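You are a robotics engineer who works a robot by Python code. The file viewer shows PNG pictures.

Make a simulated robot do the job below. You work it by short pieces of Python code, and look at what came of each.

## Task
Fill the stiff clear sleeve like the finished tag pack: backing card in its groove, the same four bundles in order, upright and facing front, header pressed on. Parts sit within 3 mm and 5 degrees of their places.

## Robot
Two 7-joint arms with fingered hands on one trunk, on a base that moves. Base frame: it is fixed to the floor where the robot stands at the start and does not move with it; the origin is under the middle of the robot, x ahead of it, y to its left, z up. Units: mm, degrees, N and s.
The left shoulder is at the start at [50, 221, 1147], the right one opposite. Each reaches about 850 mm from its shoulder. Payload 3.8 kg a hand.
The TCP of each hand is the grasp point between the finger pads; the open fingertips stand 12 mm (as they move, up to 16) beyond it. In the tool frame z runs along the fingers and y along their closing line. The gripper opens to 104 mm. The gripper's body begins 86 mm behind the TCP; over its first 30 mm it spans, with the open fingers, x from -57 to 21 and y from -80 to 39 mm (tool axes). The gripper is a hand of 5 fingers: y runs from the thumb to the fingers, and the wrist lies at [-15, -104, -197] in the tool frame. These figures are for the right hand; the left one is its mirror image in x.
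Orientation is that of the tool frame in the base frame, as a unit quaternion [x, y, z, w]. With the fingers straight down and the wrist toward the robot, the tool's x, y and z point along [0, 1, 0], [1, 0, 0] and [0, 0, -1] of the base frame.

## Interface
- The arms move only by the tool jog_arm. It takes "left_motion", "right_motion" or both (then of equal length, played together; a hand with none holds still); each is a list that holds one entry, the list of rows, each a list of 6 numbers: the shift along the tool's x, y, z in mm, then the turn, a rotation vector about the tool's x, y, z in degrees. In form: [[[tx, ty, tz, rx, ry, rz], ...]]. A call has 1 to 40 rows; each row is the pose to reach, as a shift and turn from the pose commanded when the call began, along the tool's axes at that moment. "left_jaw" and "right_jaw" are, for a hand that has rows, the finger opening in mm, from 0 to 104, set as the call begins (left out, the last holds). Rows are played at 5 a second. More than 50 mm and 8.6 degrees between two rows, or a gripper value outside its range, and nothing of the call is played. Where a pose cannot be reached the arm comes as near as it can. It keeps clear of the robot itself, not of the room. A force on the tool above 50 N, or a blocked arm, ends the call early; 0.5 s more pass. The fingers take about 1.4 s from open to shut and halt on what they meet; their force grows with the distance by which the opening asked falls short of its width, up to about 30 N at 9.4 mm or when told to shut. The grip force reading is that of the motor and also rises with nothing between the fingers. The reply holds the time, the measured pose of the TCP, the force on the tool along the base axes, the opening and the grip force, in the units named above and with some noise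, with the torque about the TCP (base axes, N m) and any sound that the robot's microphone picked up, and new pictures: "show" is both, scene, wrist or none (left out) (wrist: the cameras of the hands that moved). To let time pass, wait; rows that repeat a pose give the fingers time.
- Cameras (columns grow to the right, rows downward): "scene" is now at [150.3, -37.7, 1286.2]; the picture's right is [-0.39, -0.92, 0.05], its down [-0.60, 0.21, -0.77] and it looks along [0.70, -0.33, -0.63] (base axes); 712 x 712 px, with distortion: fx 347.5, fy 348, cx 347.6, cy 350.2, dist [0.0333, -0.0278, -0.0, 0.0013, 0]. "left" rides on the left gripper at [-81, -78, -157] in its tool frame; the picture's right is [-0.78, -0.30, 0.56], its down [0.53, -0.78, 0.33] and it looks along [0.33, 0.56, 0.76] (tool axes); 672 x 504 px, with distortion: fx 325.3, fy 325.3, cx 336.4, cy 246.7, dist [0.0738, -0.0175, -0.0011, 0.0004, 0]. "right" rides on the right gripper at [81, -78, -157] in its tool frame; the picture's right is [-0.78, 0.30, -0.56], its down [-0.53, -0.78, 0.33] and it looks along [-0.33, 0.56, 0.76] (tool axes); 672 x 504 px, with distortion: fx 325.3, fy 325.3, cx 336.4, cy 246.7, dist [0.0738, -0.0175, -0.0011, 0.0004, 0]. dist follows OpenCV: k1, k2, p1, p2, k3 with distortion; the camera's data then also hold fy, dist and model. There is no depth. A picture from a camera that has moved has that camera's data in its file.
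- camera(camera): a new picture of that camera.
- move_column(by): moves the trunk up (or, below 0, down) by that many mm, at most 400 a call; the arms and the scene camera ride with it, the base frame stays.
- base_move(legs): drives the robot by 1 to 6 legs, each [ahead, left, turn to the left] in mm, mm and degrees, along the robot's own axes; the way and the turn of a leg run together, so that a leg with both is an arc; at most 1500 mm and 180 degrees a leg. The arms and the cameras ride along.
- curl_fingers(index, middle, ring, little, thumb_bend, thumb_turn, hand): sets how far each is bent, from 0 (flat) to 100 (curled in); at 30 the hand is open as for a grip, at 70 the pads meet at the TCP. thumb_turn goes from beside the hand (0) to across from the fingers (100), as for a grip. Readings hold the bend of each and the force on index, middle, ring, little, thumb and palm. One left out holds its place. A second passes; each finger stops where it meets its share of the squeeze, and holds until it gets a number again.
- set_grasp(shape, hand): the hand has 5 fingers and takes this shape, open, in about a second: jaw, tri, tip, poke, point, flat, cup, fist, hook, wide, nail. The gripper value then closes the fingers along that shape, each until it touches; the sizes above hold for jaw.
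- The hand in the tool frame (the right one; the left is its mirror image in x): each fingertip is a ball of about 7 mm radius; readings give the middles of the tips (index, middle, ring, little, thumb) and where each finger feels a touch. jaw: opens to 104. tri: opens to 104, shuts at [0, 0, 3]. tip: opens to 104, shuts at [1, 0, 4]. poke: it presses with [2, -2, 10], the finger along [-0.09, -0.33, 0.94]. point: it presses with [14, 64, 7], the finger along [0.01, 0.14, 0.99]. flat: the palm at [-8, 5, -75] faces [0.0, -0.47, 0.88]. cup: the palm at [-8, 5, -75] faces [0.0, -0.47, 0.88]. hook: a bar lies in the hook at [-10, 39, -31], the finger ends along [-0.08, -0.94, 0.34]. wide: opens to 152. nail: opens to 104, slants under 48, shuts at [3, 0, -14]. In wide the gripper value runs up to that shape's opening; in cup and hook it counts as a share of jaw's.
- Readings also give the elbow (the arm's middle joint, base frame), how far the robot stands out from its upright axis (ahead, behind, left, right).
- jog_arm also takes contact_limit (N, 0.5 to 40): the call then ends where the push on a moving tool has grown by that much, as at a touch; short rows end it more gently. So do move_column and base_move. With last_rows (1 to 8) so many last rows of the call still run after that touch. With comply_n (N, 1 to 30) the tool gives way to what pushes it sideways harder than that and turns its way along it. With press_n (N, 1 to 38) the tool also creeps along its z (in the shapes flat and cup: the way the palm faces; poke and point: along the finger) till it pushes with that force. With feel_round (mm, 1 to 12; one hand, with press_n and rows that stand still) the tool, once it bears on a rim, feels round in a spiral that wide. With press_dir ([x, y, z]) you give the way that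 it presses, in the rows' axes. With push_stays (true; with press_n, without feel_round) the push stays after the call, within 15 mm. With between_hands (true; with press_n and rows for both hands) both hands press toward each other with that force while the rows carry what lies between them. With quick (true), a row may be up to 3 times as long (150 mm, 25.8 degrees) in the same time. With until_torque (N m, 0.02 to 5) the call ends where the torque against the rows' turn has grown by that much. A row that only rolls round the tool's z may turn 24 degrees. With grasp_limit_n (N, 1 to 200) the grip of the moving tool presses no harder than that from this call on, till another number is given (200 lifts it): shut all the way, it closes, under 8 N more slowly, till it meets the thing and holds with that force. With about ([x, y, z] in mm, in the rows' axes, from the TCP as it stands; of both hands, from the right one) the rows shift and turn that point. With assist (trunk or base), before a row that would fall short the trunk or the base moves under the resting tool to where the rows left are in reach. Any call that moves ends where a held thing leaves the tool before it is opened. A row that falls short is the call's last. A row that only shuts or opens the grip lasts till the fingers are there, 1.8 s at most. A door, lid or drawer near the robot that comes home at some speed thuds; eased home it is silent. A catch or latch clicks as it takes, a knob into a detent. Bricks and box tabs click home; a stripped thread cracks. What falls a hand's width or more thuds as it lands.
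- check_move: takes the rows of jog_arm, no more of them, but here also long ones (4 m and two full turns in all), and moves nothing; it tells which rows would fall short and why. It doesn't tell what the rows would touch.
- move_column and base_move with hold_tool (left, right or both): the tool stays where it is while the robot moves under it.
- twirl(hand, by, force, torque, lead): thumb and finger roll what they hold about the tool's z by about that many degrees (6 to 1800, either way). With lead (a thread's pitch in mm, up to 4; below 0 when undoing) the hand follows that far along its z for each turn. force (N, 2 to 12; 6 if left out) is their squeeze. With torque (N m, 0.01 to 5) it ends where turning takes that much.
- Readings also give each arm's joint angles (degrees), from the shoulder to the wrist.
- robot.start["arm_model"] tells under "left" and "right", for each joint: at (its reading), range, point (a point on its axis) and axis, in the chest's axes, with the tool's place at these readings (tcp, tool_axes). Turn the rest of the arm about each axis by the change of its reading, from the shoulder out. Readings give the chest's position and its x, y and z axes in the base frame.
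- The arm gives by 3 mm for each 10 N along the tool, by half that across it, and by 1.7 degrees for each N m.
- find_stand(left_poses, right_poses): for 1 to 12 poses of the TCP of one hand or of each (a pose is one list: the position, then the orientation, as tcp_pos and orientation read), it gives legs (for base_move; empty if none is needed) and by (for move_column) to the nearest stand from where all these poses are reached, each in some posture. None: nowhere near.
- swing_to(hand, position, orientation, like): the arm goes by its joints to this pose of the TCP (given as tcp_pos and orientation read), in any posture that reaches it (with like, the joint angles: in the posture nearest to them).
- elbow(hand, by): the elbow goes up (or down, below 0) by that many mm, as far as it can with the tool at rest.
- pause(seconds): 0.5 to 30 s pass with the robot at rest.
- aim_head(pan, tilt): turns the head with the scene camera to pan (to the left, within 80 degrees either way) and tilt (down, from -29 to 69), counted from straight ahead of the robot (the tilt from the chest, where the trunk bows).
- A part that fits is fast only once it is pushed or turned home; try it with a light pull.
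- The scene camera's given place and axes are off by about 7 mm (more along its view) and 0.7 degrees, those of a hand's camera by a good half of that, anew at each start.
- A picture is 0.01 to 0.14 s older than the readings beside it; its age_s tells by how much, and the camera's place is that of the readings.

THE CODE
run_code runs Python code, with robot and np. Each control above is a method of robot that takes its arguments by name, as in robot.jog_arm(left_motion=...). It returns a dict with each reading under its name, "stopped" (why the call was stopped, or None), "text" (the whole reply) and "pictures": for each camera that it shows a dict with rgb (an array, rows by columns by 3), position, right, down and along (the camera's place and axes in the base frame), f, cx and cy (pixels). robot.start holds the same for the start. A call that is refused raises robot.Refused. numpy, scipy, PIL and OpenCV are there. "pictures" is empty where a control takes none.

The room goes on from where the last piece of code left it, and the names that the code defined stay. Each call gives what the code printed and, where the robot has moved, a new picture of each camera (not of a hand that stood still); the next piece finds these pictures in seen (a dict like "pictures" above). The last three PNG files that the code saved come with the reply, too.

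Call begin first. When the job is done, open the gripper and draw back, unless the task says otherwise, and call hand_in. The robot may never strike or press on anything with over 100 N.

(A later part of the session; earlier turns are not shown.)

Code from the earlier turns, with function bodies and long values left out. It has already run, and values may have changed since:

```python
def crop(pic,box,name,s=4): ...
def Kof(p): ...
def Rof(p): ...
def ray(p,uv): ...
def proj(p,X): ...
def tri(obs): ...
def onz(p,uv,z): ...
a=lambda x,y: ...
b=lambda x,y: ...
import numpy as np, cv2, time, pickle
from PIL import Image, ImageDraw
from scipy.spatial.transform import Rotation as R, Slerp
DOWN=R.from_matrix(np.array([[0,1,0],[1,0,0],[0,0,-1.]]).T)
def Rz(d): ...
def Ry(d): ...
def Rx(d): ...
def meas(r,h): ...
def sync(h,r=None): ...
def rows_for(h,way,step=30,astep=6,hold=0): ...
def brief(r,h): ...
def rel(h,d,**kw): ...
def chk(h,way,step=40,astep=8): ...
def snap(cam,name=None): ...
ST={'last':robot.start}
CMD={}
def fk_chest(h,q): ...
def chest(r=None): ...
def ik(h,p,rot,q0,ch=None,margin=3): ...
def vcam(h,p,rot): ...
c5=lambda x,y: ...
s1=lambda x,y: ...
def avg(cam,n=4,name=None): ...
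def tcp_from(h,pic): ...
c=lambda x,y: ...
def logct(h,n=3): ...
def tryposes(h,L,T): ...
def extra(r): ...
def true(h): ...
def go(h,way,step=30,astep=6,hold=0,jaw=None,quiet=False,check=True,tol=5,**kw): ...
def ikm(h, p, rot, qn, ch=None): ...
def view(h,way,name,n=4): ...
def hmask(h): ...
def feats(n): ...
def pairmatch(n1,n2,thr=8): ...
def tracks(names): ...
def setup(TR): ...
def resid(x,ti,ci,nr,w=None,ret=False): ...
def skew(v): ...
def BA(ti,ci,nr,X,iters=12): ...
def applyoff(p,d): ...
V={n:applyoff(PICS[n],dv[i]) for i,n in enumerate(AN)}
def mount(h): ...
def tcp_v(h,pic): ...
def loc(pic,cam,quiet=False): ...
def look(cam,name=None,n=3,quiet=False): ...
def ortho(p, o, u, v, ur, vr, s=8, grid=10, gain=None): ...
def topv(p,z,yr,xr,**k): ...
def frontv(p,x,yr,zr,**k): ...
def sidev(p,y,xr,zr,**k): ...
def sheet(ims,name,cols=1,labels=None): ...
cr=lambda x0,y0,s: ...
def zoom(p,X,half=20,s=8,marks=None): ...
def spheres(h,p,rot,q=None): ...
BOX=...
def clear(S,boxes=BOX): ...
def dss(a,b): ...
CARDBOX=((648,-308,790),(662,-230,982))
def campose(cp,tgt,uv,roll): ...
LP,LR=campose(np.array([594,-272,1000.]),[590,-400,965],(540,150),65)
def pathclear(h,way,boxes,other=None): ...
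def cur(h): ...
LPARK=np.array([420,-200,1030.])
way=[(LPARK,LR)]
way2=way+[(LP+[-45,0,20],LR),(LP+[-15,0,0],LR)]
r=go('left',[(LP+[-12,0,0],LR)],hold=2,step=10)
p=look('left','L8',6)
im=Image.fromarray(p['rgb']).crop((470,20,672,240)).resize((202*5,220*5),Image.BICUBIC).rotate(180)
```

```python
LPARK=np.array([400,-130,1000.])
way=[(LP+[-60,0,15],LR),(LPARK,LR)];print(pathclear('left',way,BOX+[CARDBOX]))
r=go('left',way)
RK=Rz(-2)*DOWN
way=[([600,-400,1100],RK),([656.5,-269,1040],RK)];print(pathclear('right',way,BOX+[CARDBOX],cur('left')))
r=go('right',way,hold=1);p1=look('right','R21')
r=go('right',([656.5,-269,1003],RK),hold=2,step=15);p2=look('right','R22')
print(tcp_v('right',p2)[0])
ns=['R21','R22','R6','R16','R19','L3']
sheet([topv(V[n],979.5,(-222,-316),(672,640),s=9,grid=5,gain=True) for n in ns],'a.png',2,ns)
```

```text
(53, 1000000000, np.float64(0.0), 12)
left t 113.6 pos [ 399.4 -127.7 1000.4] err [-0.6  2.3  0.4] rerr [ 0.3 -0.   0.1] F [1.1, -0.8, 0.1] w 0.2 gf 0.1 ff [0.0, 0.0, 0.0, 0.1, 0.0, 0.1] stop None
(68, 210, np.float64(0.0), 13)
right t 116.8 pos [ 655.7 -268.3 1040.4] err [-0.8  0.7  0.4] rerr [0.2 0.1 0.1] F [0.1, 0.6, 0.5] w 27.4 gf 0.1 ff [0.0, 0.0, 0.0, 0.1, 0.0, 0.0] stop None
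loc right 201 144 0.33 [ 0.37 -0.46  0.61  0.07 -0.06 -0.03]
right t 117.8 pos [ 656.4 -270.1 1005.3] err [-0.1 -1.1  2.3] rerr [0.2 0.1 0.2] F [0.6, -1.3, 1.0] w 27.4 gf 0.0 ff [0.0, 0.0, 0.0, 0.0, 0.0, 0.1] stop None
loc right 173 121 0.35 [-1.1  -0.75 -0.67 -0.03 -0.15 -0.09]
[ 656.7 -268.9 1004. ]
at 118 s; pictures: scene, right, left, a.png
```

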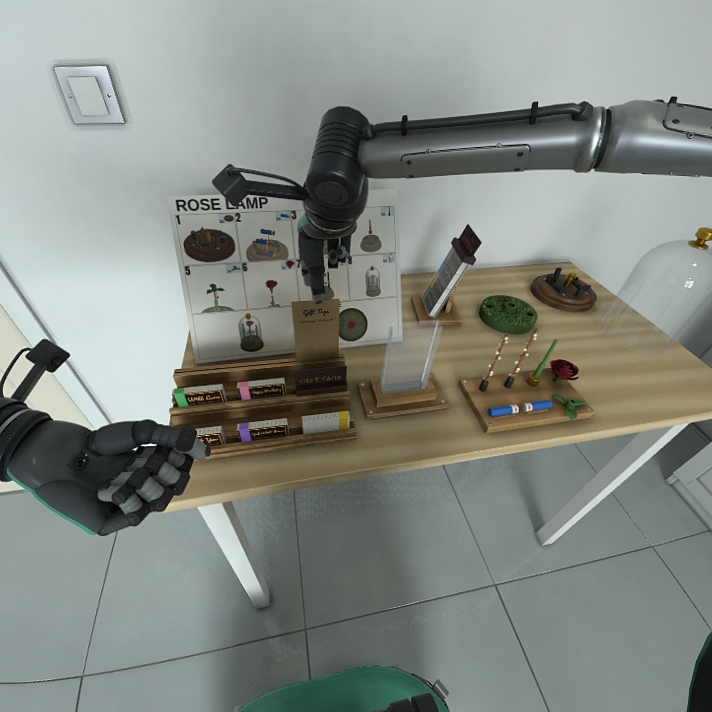

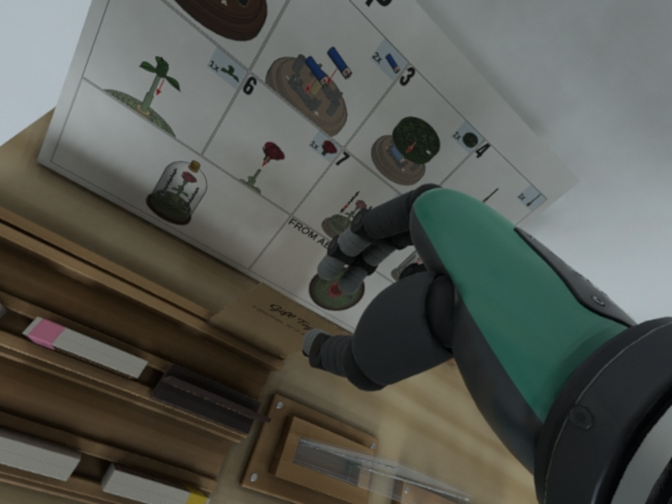

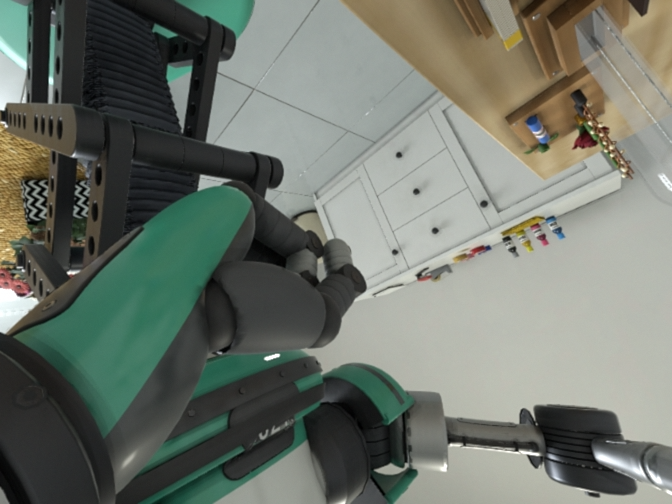

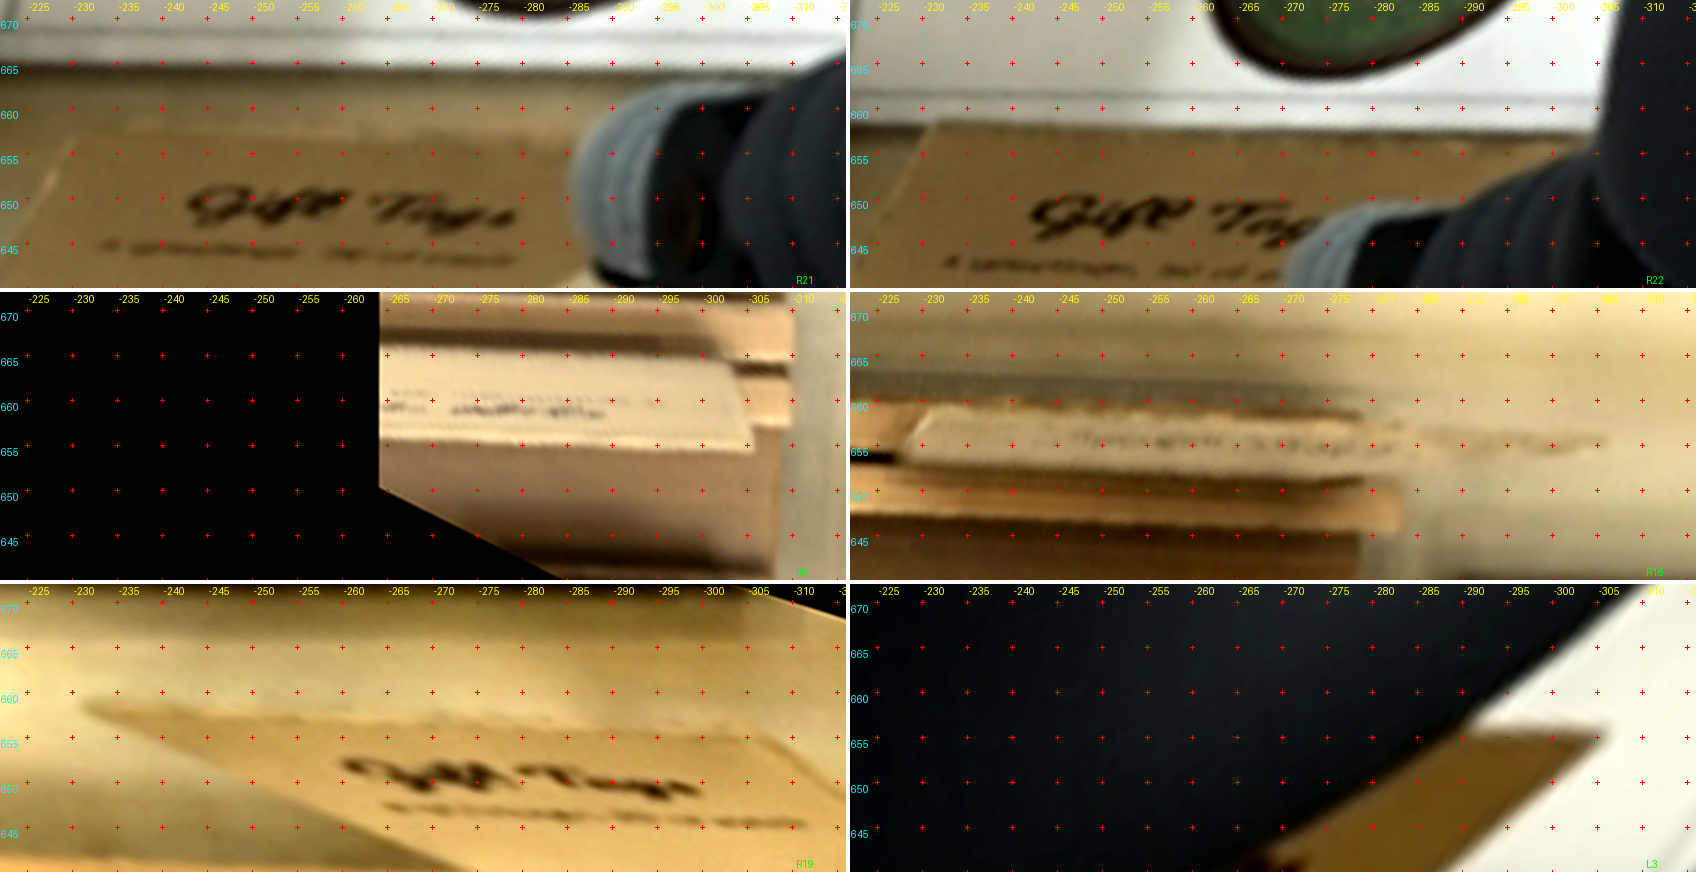

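```python
r=go('right',([657.2,-268.6,973],RK),hold=1,step=8,contact_limit=4)
r=go('right',(CMD['right'][0],None),hold=3,jaw=10,check=False,grasp_limit_n=10);print(r['right_fingertips'])
r=go('right',(CMD['right'][0],None),hold=8,jaw=0,check=False,grasp_limit_n=10);print(r['right_fingertips']);print(r['text'])
p=look('right','R23');print(tcp_v('right',p)[0])
crop(p,(200,220,420,400),'a.png',5)
```

```text
right t 119.4 pos [ 656.7 -269.   974.9] err [-0.5 -0.4  1.9] rerr [ 0.2 -0.   0.2] F [0.8, 0.0, -0.1] w 27.4 gf 0.1 ff [0.0, 0.0, 0.0, 0.0, 0.0, 0.1] stop None
right t 121.1 pos [ 656.9 -268.8  974.6] err [-0.3 -0.2  1.6] rerr [0.2 0.1 0.2] F [0.3, -0.1, -0.1] w 9.4 gf 1.6 ff [0.1, 0.0, 0.0, 0.0, 0.3, 0.1] stop None
[[9.3, 8.3, 2.9], [-9.3, 9.1, 3.4], [-24.8, -6.6, -62.2], [-37.0, -7.4, -68.0], [1.3, -6.6, 1.1]]
right t 121.9 pos [ 656.9 -268.9  974.4] err [-0.3 -0.3  1.4] rerr [0.2 0.1 0.2] F [-0.2, 0.1, 1.1] w 4.0 gf 10.0 ff [0.4, 1.4, 0.0, 0.1, 1.7, 0.1] stop stopped in row 1 (right hand): the held thing left the tool; the commanded pose is now the measured one
[[7.7, 8.0, 3.1], [-9.7, 7.2, 3.4], [-25.6, -6.8, -55.6], [-36.8, -7.8, -61.9], [0.0, -6.5, 1.6]]
time_s: 121.9
left_tcp_pos: [400.6, -128.6, 1002.1]
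left_orientation: [-0.03, -0.602, 0.786, 0.14]
left_ft_force: [-0.5, -0.3, -0.2]
left_mean force: [-0.03, -0.03, -0.13]
left_torque: [0.0, -0.01, 0.01]
left_gripper_width: 0.2
left_gripper_force: 0.1
left_shape: fist
left_bend: [100.0, 100.0, 100.0, 100.0, 86.0, 85.0]
left_finger forces: [0.0, 0.1, 0.1, 0.0, 0.1, 0.0]
left_fingertips: [[-4.8, -6.6, -59.0], [10.5, -7.9, -57.6], [24.4, -9.0, -62.0], [37.2, -9.3, -66.8], [-20.5, 18.3, -19.4]]
left_joint angles: [72.3, 76.8, -80.1, 122.2, 148.4, -59.8, 98.1]
left_elbow: [205.0, 295.6, 1111.5]
right_tcp_pos: [656.9, -268.9, 974.4]
right_orientation: [0.718, 0.696, 0.001, -0.002]
right_ft_force: [-0.2, 0.1, 1.1]
right_mean force: [-0.07, 0.28, -0.1]
right_torque: [-0.01, 0.03, 0.03]
right_gripper_width: 4.0
right_gripper_force: 10.0
right_shape: tri
right_bend: [70.0, 70.0, 95.0, 97.0, 69.0, 100.0]
right_finger forces: [0.4, 1.4, 0.0, 0.1, 1.7, 0.1]
right_fingertips: [[7.7, 8.0, 3.1], [-9.7, 7.2, 3.4], [-25.6, -6.8, -55.6], [-36.8, -7.8, -61.9], [0.0, -6.5, 1.6]]
right_touch: [[7.2, 1.5, 2.6], [-9.2, 1.6, 3.4], -, -, [0.0, -0.5, 1.9]]
right_joint angles: [120.7, 29.4, -114.2, 95.4, 72.3, -61.7, 74.7]
right_elbow: [362.6, -544.4, 1240.4]
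right joints allow a turn about the tool's z of: [100.0, -120.0]
trunk travel left (down, up): [-226.0, 231.0]
robot x, y, heading: [63.2, -198.3, -0.5]
stands out: [642.0, 376.0, 567.0, 416.0]
chest position: [75.4, -199.6, 1154.2]
chest axes: [[0.9901, -0.0053, -0.1402], [0.0054, 1.0, -0.0001], [0.1402, -0.0007, 0.9901]]
head pan, tilt: [-12.1, 35.1]
stopped in row 1 (right hand): the held thing left the tool; the commanded pose is now the measured one
loc right 187 127 0.37 [ 0.39 -0.24  0.17 -0.01 -0.05 -0.04]
[ 656.8 -268.   973.8]
at 122 s; pictures: scene, right, a.png
```

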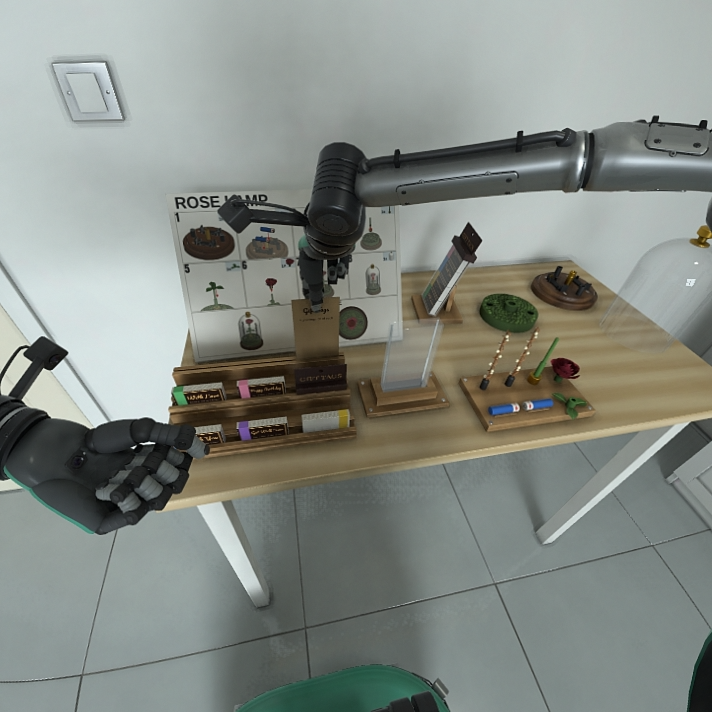

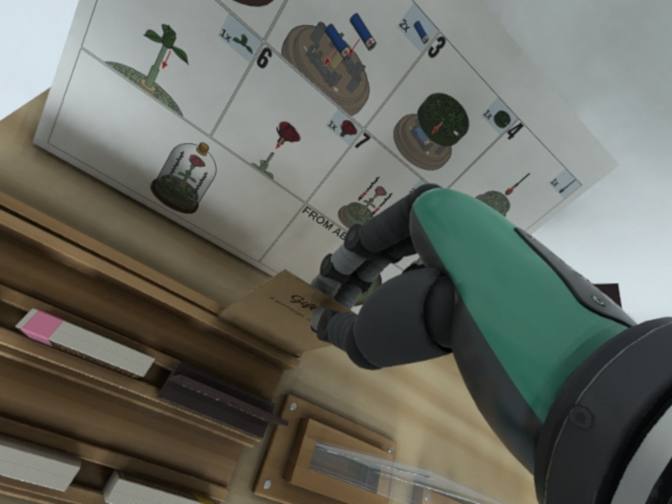

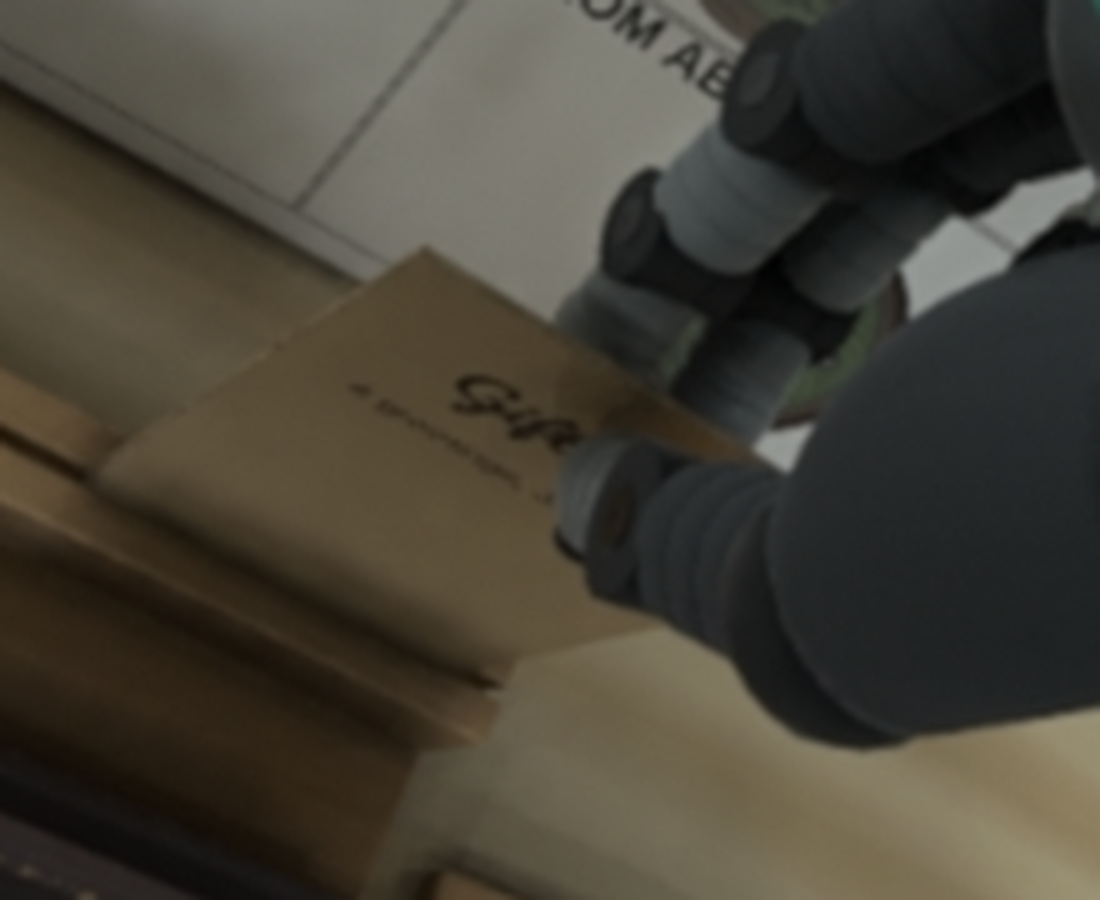

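```python
def fs(r,h='right'): print('w',r[h+'_gripper_width'],'gf',r[h+'_gripper_force'],'ff',r[h+'_finger forces'],'tips',r[h+'_fingertips'][:2],r[h+'_fingertips'][4],'touch',r.get(h+'_touch'),'meanF',r.get(h+'_mean force'))
r=robot.pause(seconds=1.0);ST['last']=r;fs(r)
r=robot.pause(seconds=1.0);ST['last']=r;fs(r)
p=look('right','R23');print(tcp_v('right',p)[0],CMD['right'][0])
crop(p,(200,220,420,400),'a.png',5)
```

```text
w 2.4 gf 10.4 ff [3.1, 3.9, 0.0, 0.0, 7.0, 0.0] tips [[7.6, 6.2, 2.2], [-8.9, 6.2, 2.6]] [-0.2, -6.0, 1.9] touch [[9.1, 1.1, 2.2], [-8.2, 0.7, 3.4], None, None, [-0.5, 0.1, 2.5]] meanF [-0.04, 0.26, -0.2]
w 2.4 gf 10.3 ff [3.1, 4.0, 0.1, 0.0, 7.0, 0.0] tips [[7.6, 6.2, 2.2], [-8.9, 6.2, 2.6]] [-0.2, -6.0, 1.9] touch [[9.3, 0.3, 2.8], [-8.3, 1.0, 2.7], None, None, [0.2, -0.3, 2.5]] meanF [0.24, 0.18, 0.22]
loc right 188 129 0.39 [ 0.43 -0.17  0.27  0.   -0.07 -0.04]
[ 656.9 -268.   973.6] [ 656.5 -267.8  973.7]
at 124 s; pictures: scene, a.png
```

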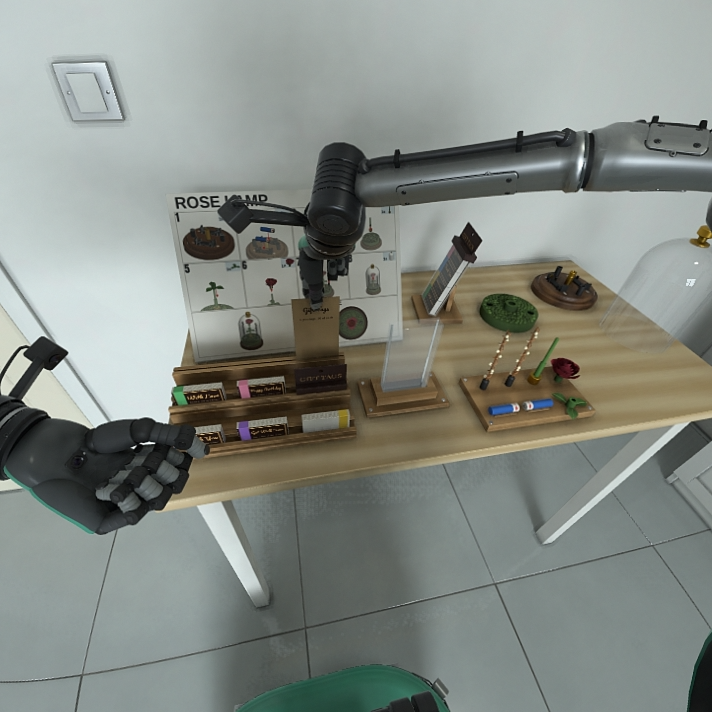

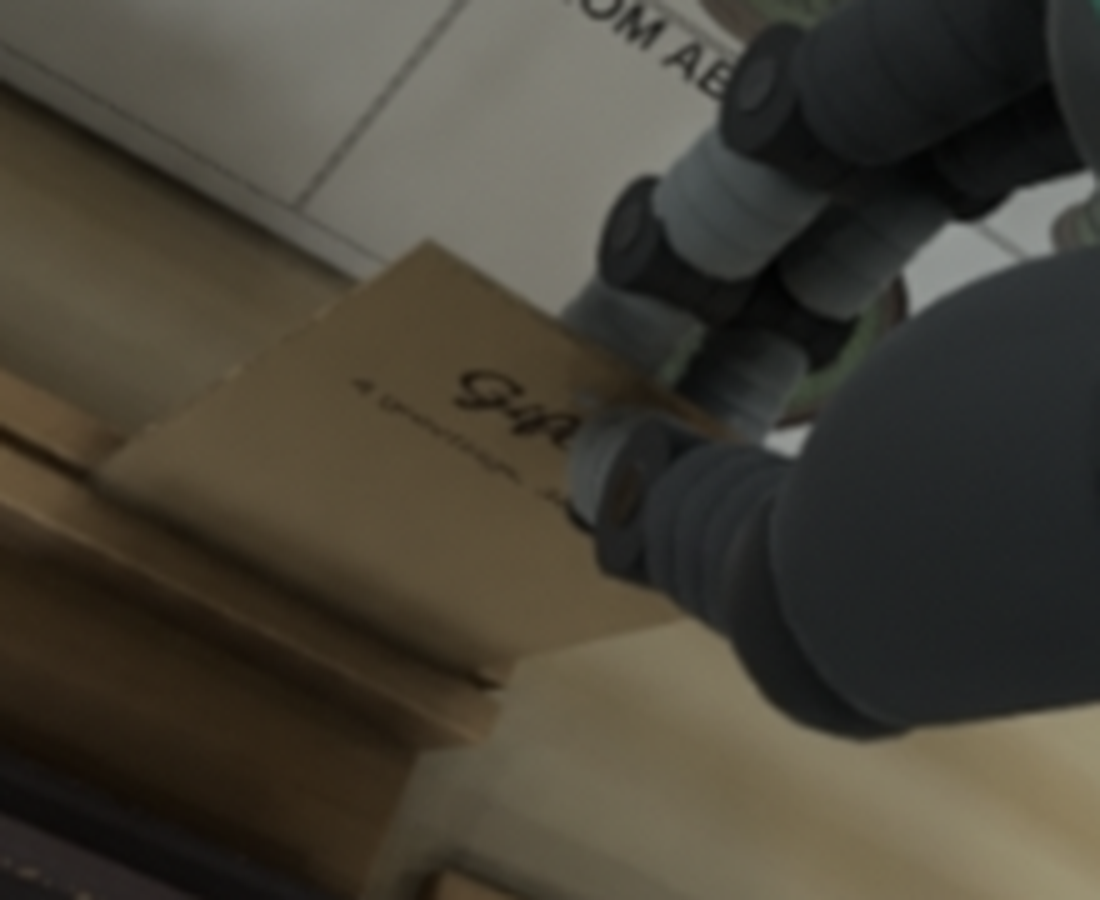

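```python
CMD['right']=(np.array([656.8,-268.0,973.6]),CMD['right'][1])
r=rel('right',[0.5,0,40],step=5,hold=2);fs(r)
if not r['stopped']:
    r=rel('right',[0,0,30],step=10,hold=2);fs(r)
    p=look('right','R24');ps=look('scene','S3')
    crop(p,(180,220,400,420),'a.png',5);crop(ps,(250,200,400,400),'b.png',5)
```

```text
right t 126.1 pos [ 658.4 -269.8 1014.3] err [ 1.1 -1.8  0.7] rerr [ 0.  0. -0.] F [-0.7, -0.4, 1.6] w 3.0 gf 10.1 ff [4.1, 3.8, 0.1, 0.0, 7.9, 0.1] stop None
w 3.0 gf 10.1 ff [4.1, 3.8, 0.1, 0.0, 7.9, 0.1] tips [[8.6, 5.8, 2.7], [-8.9, 6.2, 2.6]] [-0.2, -6.0, 1.9] touch [[8.4, 1.4, 2.1], [-8.2, 1.6, 3.6], None, None, [0.2, 0.4, 1.8]] meanF [0.1, 0.09, 0.08]
right t 127.4 pos [ 657.1 -267.8 1045.1] err [-0.2  0.2  1.5] rerr [0.  0.  0.1] F [0.8, 0.4, -0.4] w 3.0 gf 10.0 ff [4.0, 3.5, 0.0, 0.0, 7.5, 0.0] stop None
w 3.0 gf 10.0 ff [4.0, 3.5, 0.0, 0.0, 7.5, 0.0] tips [[8.6, 5.8, 2.7], [-8.9, 6.2, 2.6]] [1.0, -6.2, 1.7] touch [[9.2, 0.8, 1.3], [-7.4, 1.4, 3.0], None, None, [0.5, -0.4, 2.8]] meanF [-0.22, 0.08, -0.03]
loc right 202 148 0.34 [-0.66 -0.54 -0.7   0.02 -0.1  -0.07]
loc scene 101 81 0.25 [-0.08  0.18 -0.18  0.01 -0.01  0.01]
at 127 s; pictures: scene, right, a.png, b.png
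```

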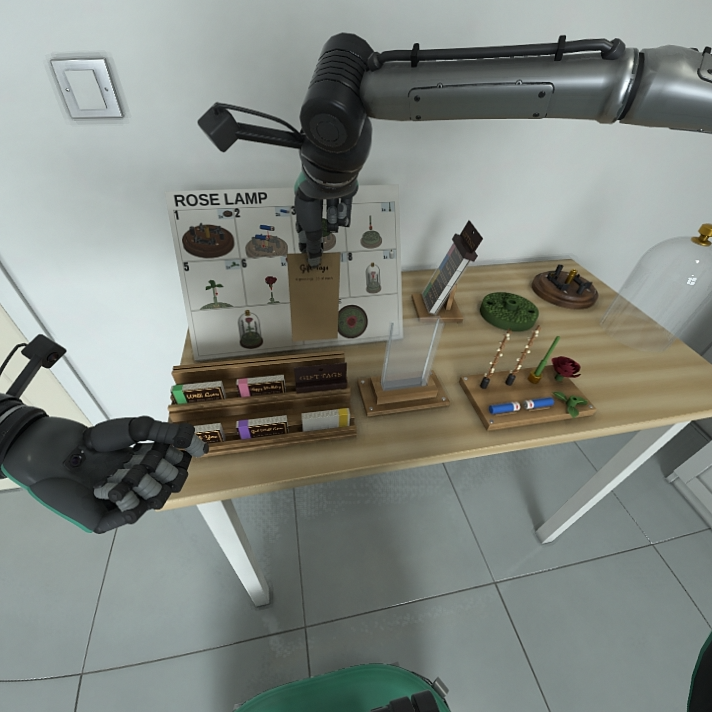

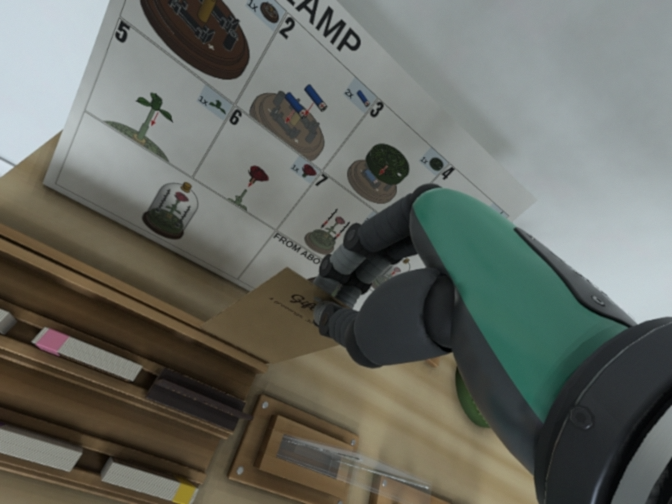

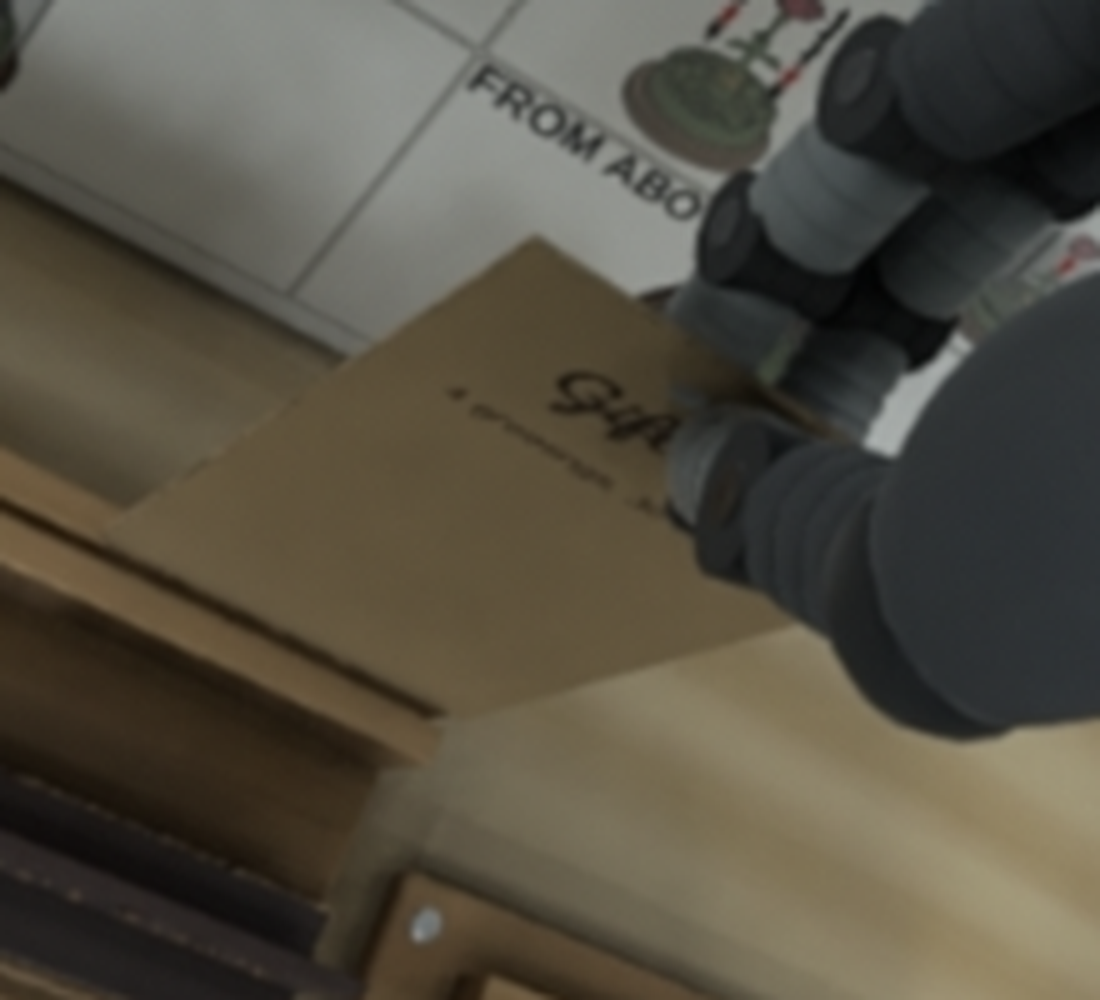

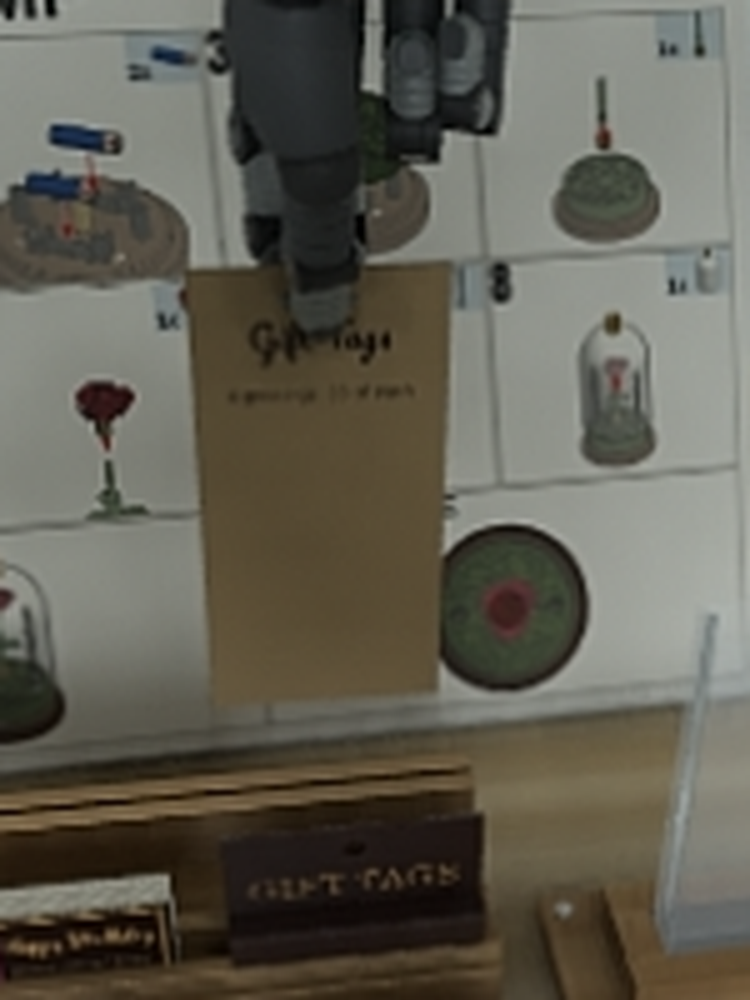

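```python
ca=cr(180,220,5);cb=cr(250,200,5)
TL=tri([(V['R24'],ca(536,233)),(V['S3'],cb(188,268))]);BL=tri([(V['R24'],ca(100,540)),(V['S3'],cb(213,705))]);BR=tri([(V['R24'],ca(447,722)),(V['S3'],cb(439,691))])
print(TL,BL,BR);pt,qt=tcp_v('right',V['R24']);print(pt,CMD['right'][0],(qt*RK.inv()).as_rotvec(degrees=True),(CMD['right'][1]*RK.inv()).as_rotvec(degrees=True))
for X_ in(TL,BL,BR): print(qt.inv().apply(X_[0]-pt))
r=rel('right',[0,0,95],step=15,hold=0)
SY=-0.92
RS_=Rz(SY)*DOWN
r=go('right',([600,-411.5,1140],RS_),step=15,hold=2);fs(r)
```

```text
(array([ 660.2, -232. , 1051.9]), [0.4, 0.4]) (array([ 646.1, -227.1,  904.5]), [0.1, 0.1]) (array([ 642.6, -300.3,  901.8]), [1.8, 1.8])
[ 657.1 -267.9 1044.5] [ 657.3 -268.  1043.6] [0.3 0.1 0.2] [0.2 0.1 0.1]
[36.   2.  -7.2]
[ 39.8 -12.1 140.2]
[-33.5 -13.3 142.6]
right t 129.2 pos [ 656.5 -267.8 1141.1] err [-0.8  0.2  2.5] rerr [0.  0.  0.1] F [0.9, -0.1, 0.1] w 3.0 gf 10.1 ff [3.9, 3.6, 0.1, 0.0, 7.4, 0.1] stop None
right t 132.3 pos [ 600.  -411.8 1141. ] err [ 0.  -0.3  1. ] rerr [-0.2  0.   0.1] F [1.1, -0.2, 0.6] w 3.5 gf 9.8 ff [3.8, 3.6, 0.0, 0.1, 7.4, 0.0] stop None
w 3.5 gf 9.8 ff [3.8, 3.6, 0.0, 0.1, 7.4, 0.0] tips [[7.6, 5.8, 2.8], [-8.9, 6.2, 2.6]] [0.5, -6.1, 2.0] touch [[8.4, 0.9, 2.0], [-7.7, 0.9, 3.1], None, None, [-0.3, -0.2, 2.4]] meanF [-0.08, -0.12, -0.11]
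at 132 s; pictures: scene, right
```

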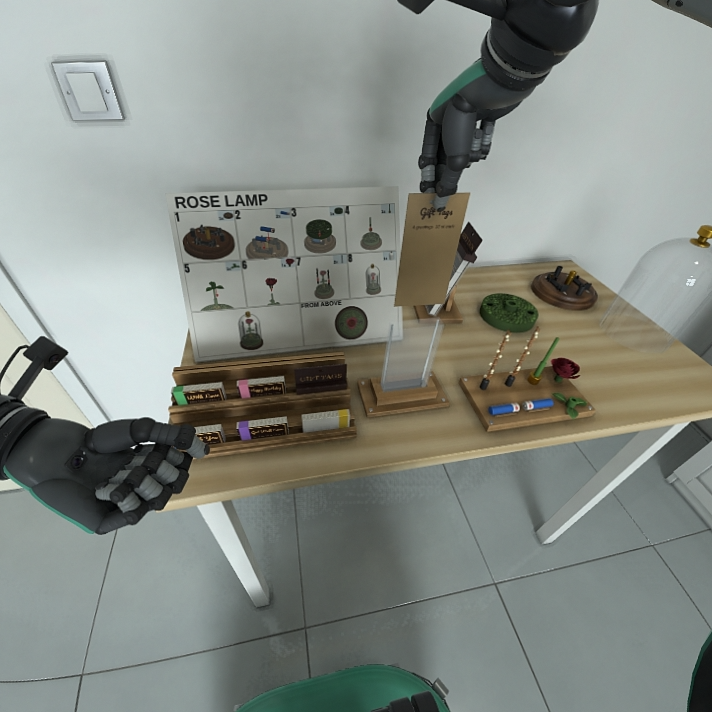

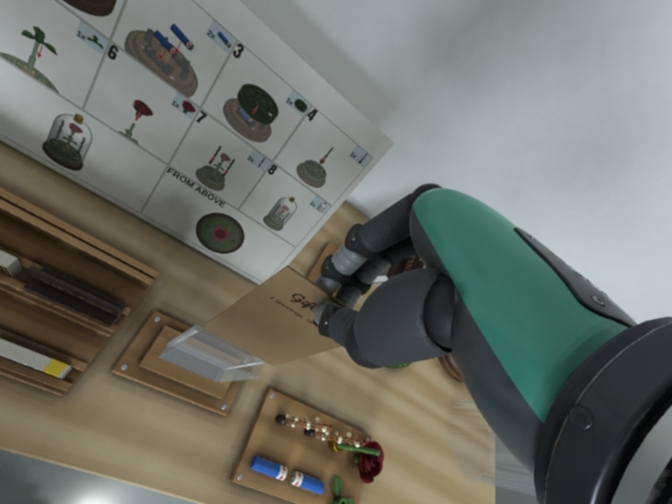

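```python
SO=np.array([588.15,-411.65,965.0]);SR=Rz(SY)
def S(x,y,z): return SO+SR.apply([x,y,z])
def frame_from(bl,br,tl):
    ey=bl-br;ey/=np.linalg.norm(ey);ez=tl-bl;ez/=np.linalg.norm(ez);ex=np.cross(ey,ez);ex/=np.linalg.norm(ex)
    M=np.c_[ex,ey,ez];u,s,vt=np.linalg.svd(M);return (bl+br)/2,R.from_matrix(u@vt)
o,Ro=frame_from(BL[0],BR[0],TL[0])
HOLD=(qt.inv().apply(o-pt),qt.inv()*Ro)
def tool_for(op,oR=SR):
    rot=oR*HOLD[1].inv();return np.array(op)-rot.apply(HOLD[0]),rot
tp=tool_for(S(7.2,0,20));print(tp[0],(tp[1]*DOWN.inv()).as_rotvec(degrees=True))
r=go('right',tp,step=8,astep=2,hold=1)
LP2=LP+[8,0,-5]
way=[(LP+[-60,0,15],LR),(LP2,LR)];print(pathclear('left',way,BOX,cur('right')))
r=go('left',way,hold=2,step=25)
pl=look('left','L9',4);pr=look('right','R25');ps=look('scene','S4')
print(tcp_v('right',pr)[0],CMD['right'][0],pl['position'])
def sv(p,y,xr=(-16,16),zr=(30,-10),s=18,gain=True): return ortho(p,S(0,y,0),SR.apply([1,0,0]),[0,0,1],xr,zr,s=s,grid=5,gain=gain)
def tv(p,z,yr=(46,-46),xr=(18,-18),s=14,gain=True): return ortho(p,S(0,0,z),SR.apply([0,1,0]),SR.apply([1,0,0]),yr,xr,s=s,grid=5,gain=gain)
def fv(p,x,yr=(46,-46),zr=(30,-10),s=14,gain=True): return ortho(p,S(x,0,0),SR.apply([0,1,0]),[0,0,1],yr,zr,s=s,grid=5,gain=gain)
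sheet([sv(pl,37),sv(pl,-37)],'a.png',2)
sheet([tv(pr,20),fv(ps,7.2)],'b.png',1)
```

```text
[ 594.5 -410.6 1127. ] [-1.7 -5.5 -0.1]
right t 133.3 pos [ 594.6 -411.4 1126.8] err [ 0.1 -0.8 -0.2] rerr [-0.2  0.1 -0.2] F [0.1, -0.6, 0.9] w 3.5 gf 9.6 ff [3.8, 3.7, 0.0, 0.1, 7.4, 0.1] stop None
(48, 141, np.float64(0.0), 13)
left t 137.1 pos [ 475.5 -414.7  974.2] err [-0.   1.4  0.1] rerr [ 0.3 -0.1 -0.1] F [0.2, 0.1, -0.2] w 0.2 gf 0.1 ff [0.0, 0.0, 0.0, 0.0, 0.0, 0.0] stop None
loc: few 2
loc right 224 159 0.35 [-0.43 -0.16  0.85  0.08 -0.08  0.03]
loc scene 115 93 0.26 [ 0.1   0.12 -0.32  0.01 -0.05 -0.01]
[ 595.3 -410.9 1127.5] [ 594.5 -410.6 1127. ] [ 602.3 -270.9  996. ]
at 137 s; pictures: scene, right, left, a.png, b.png
```

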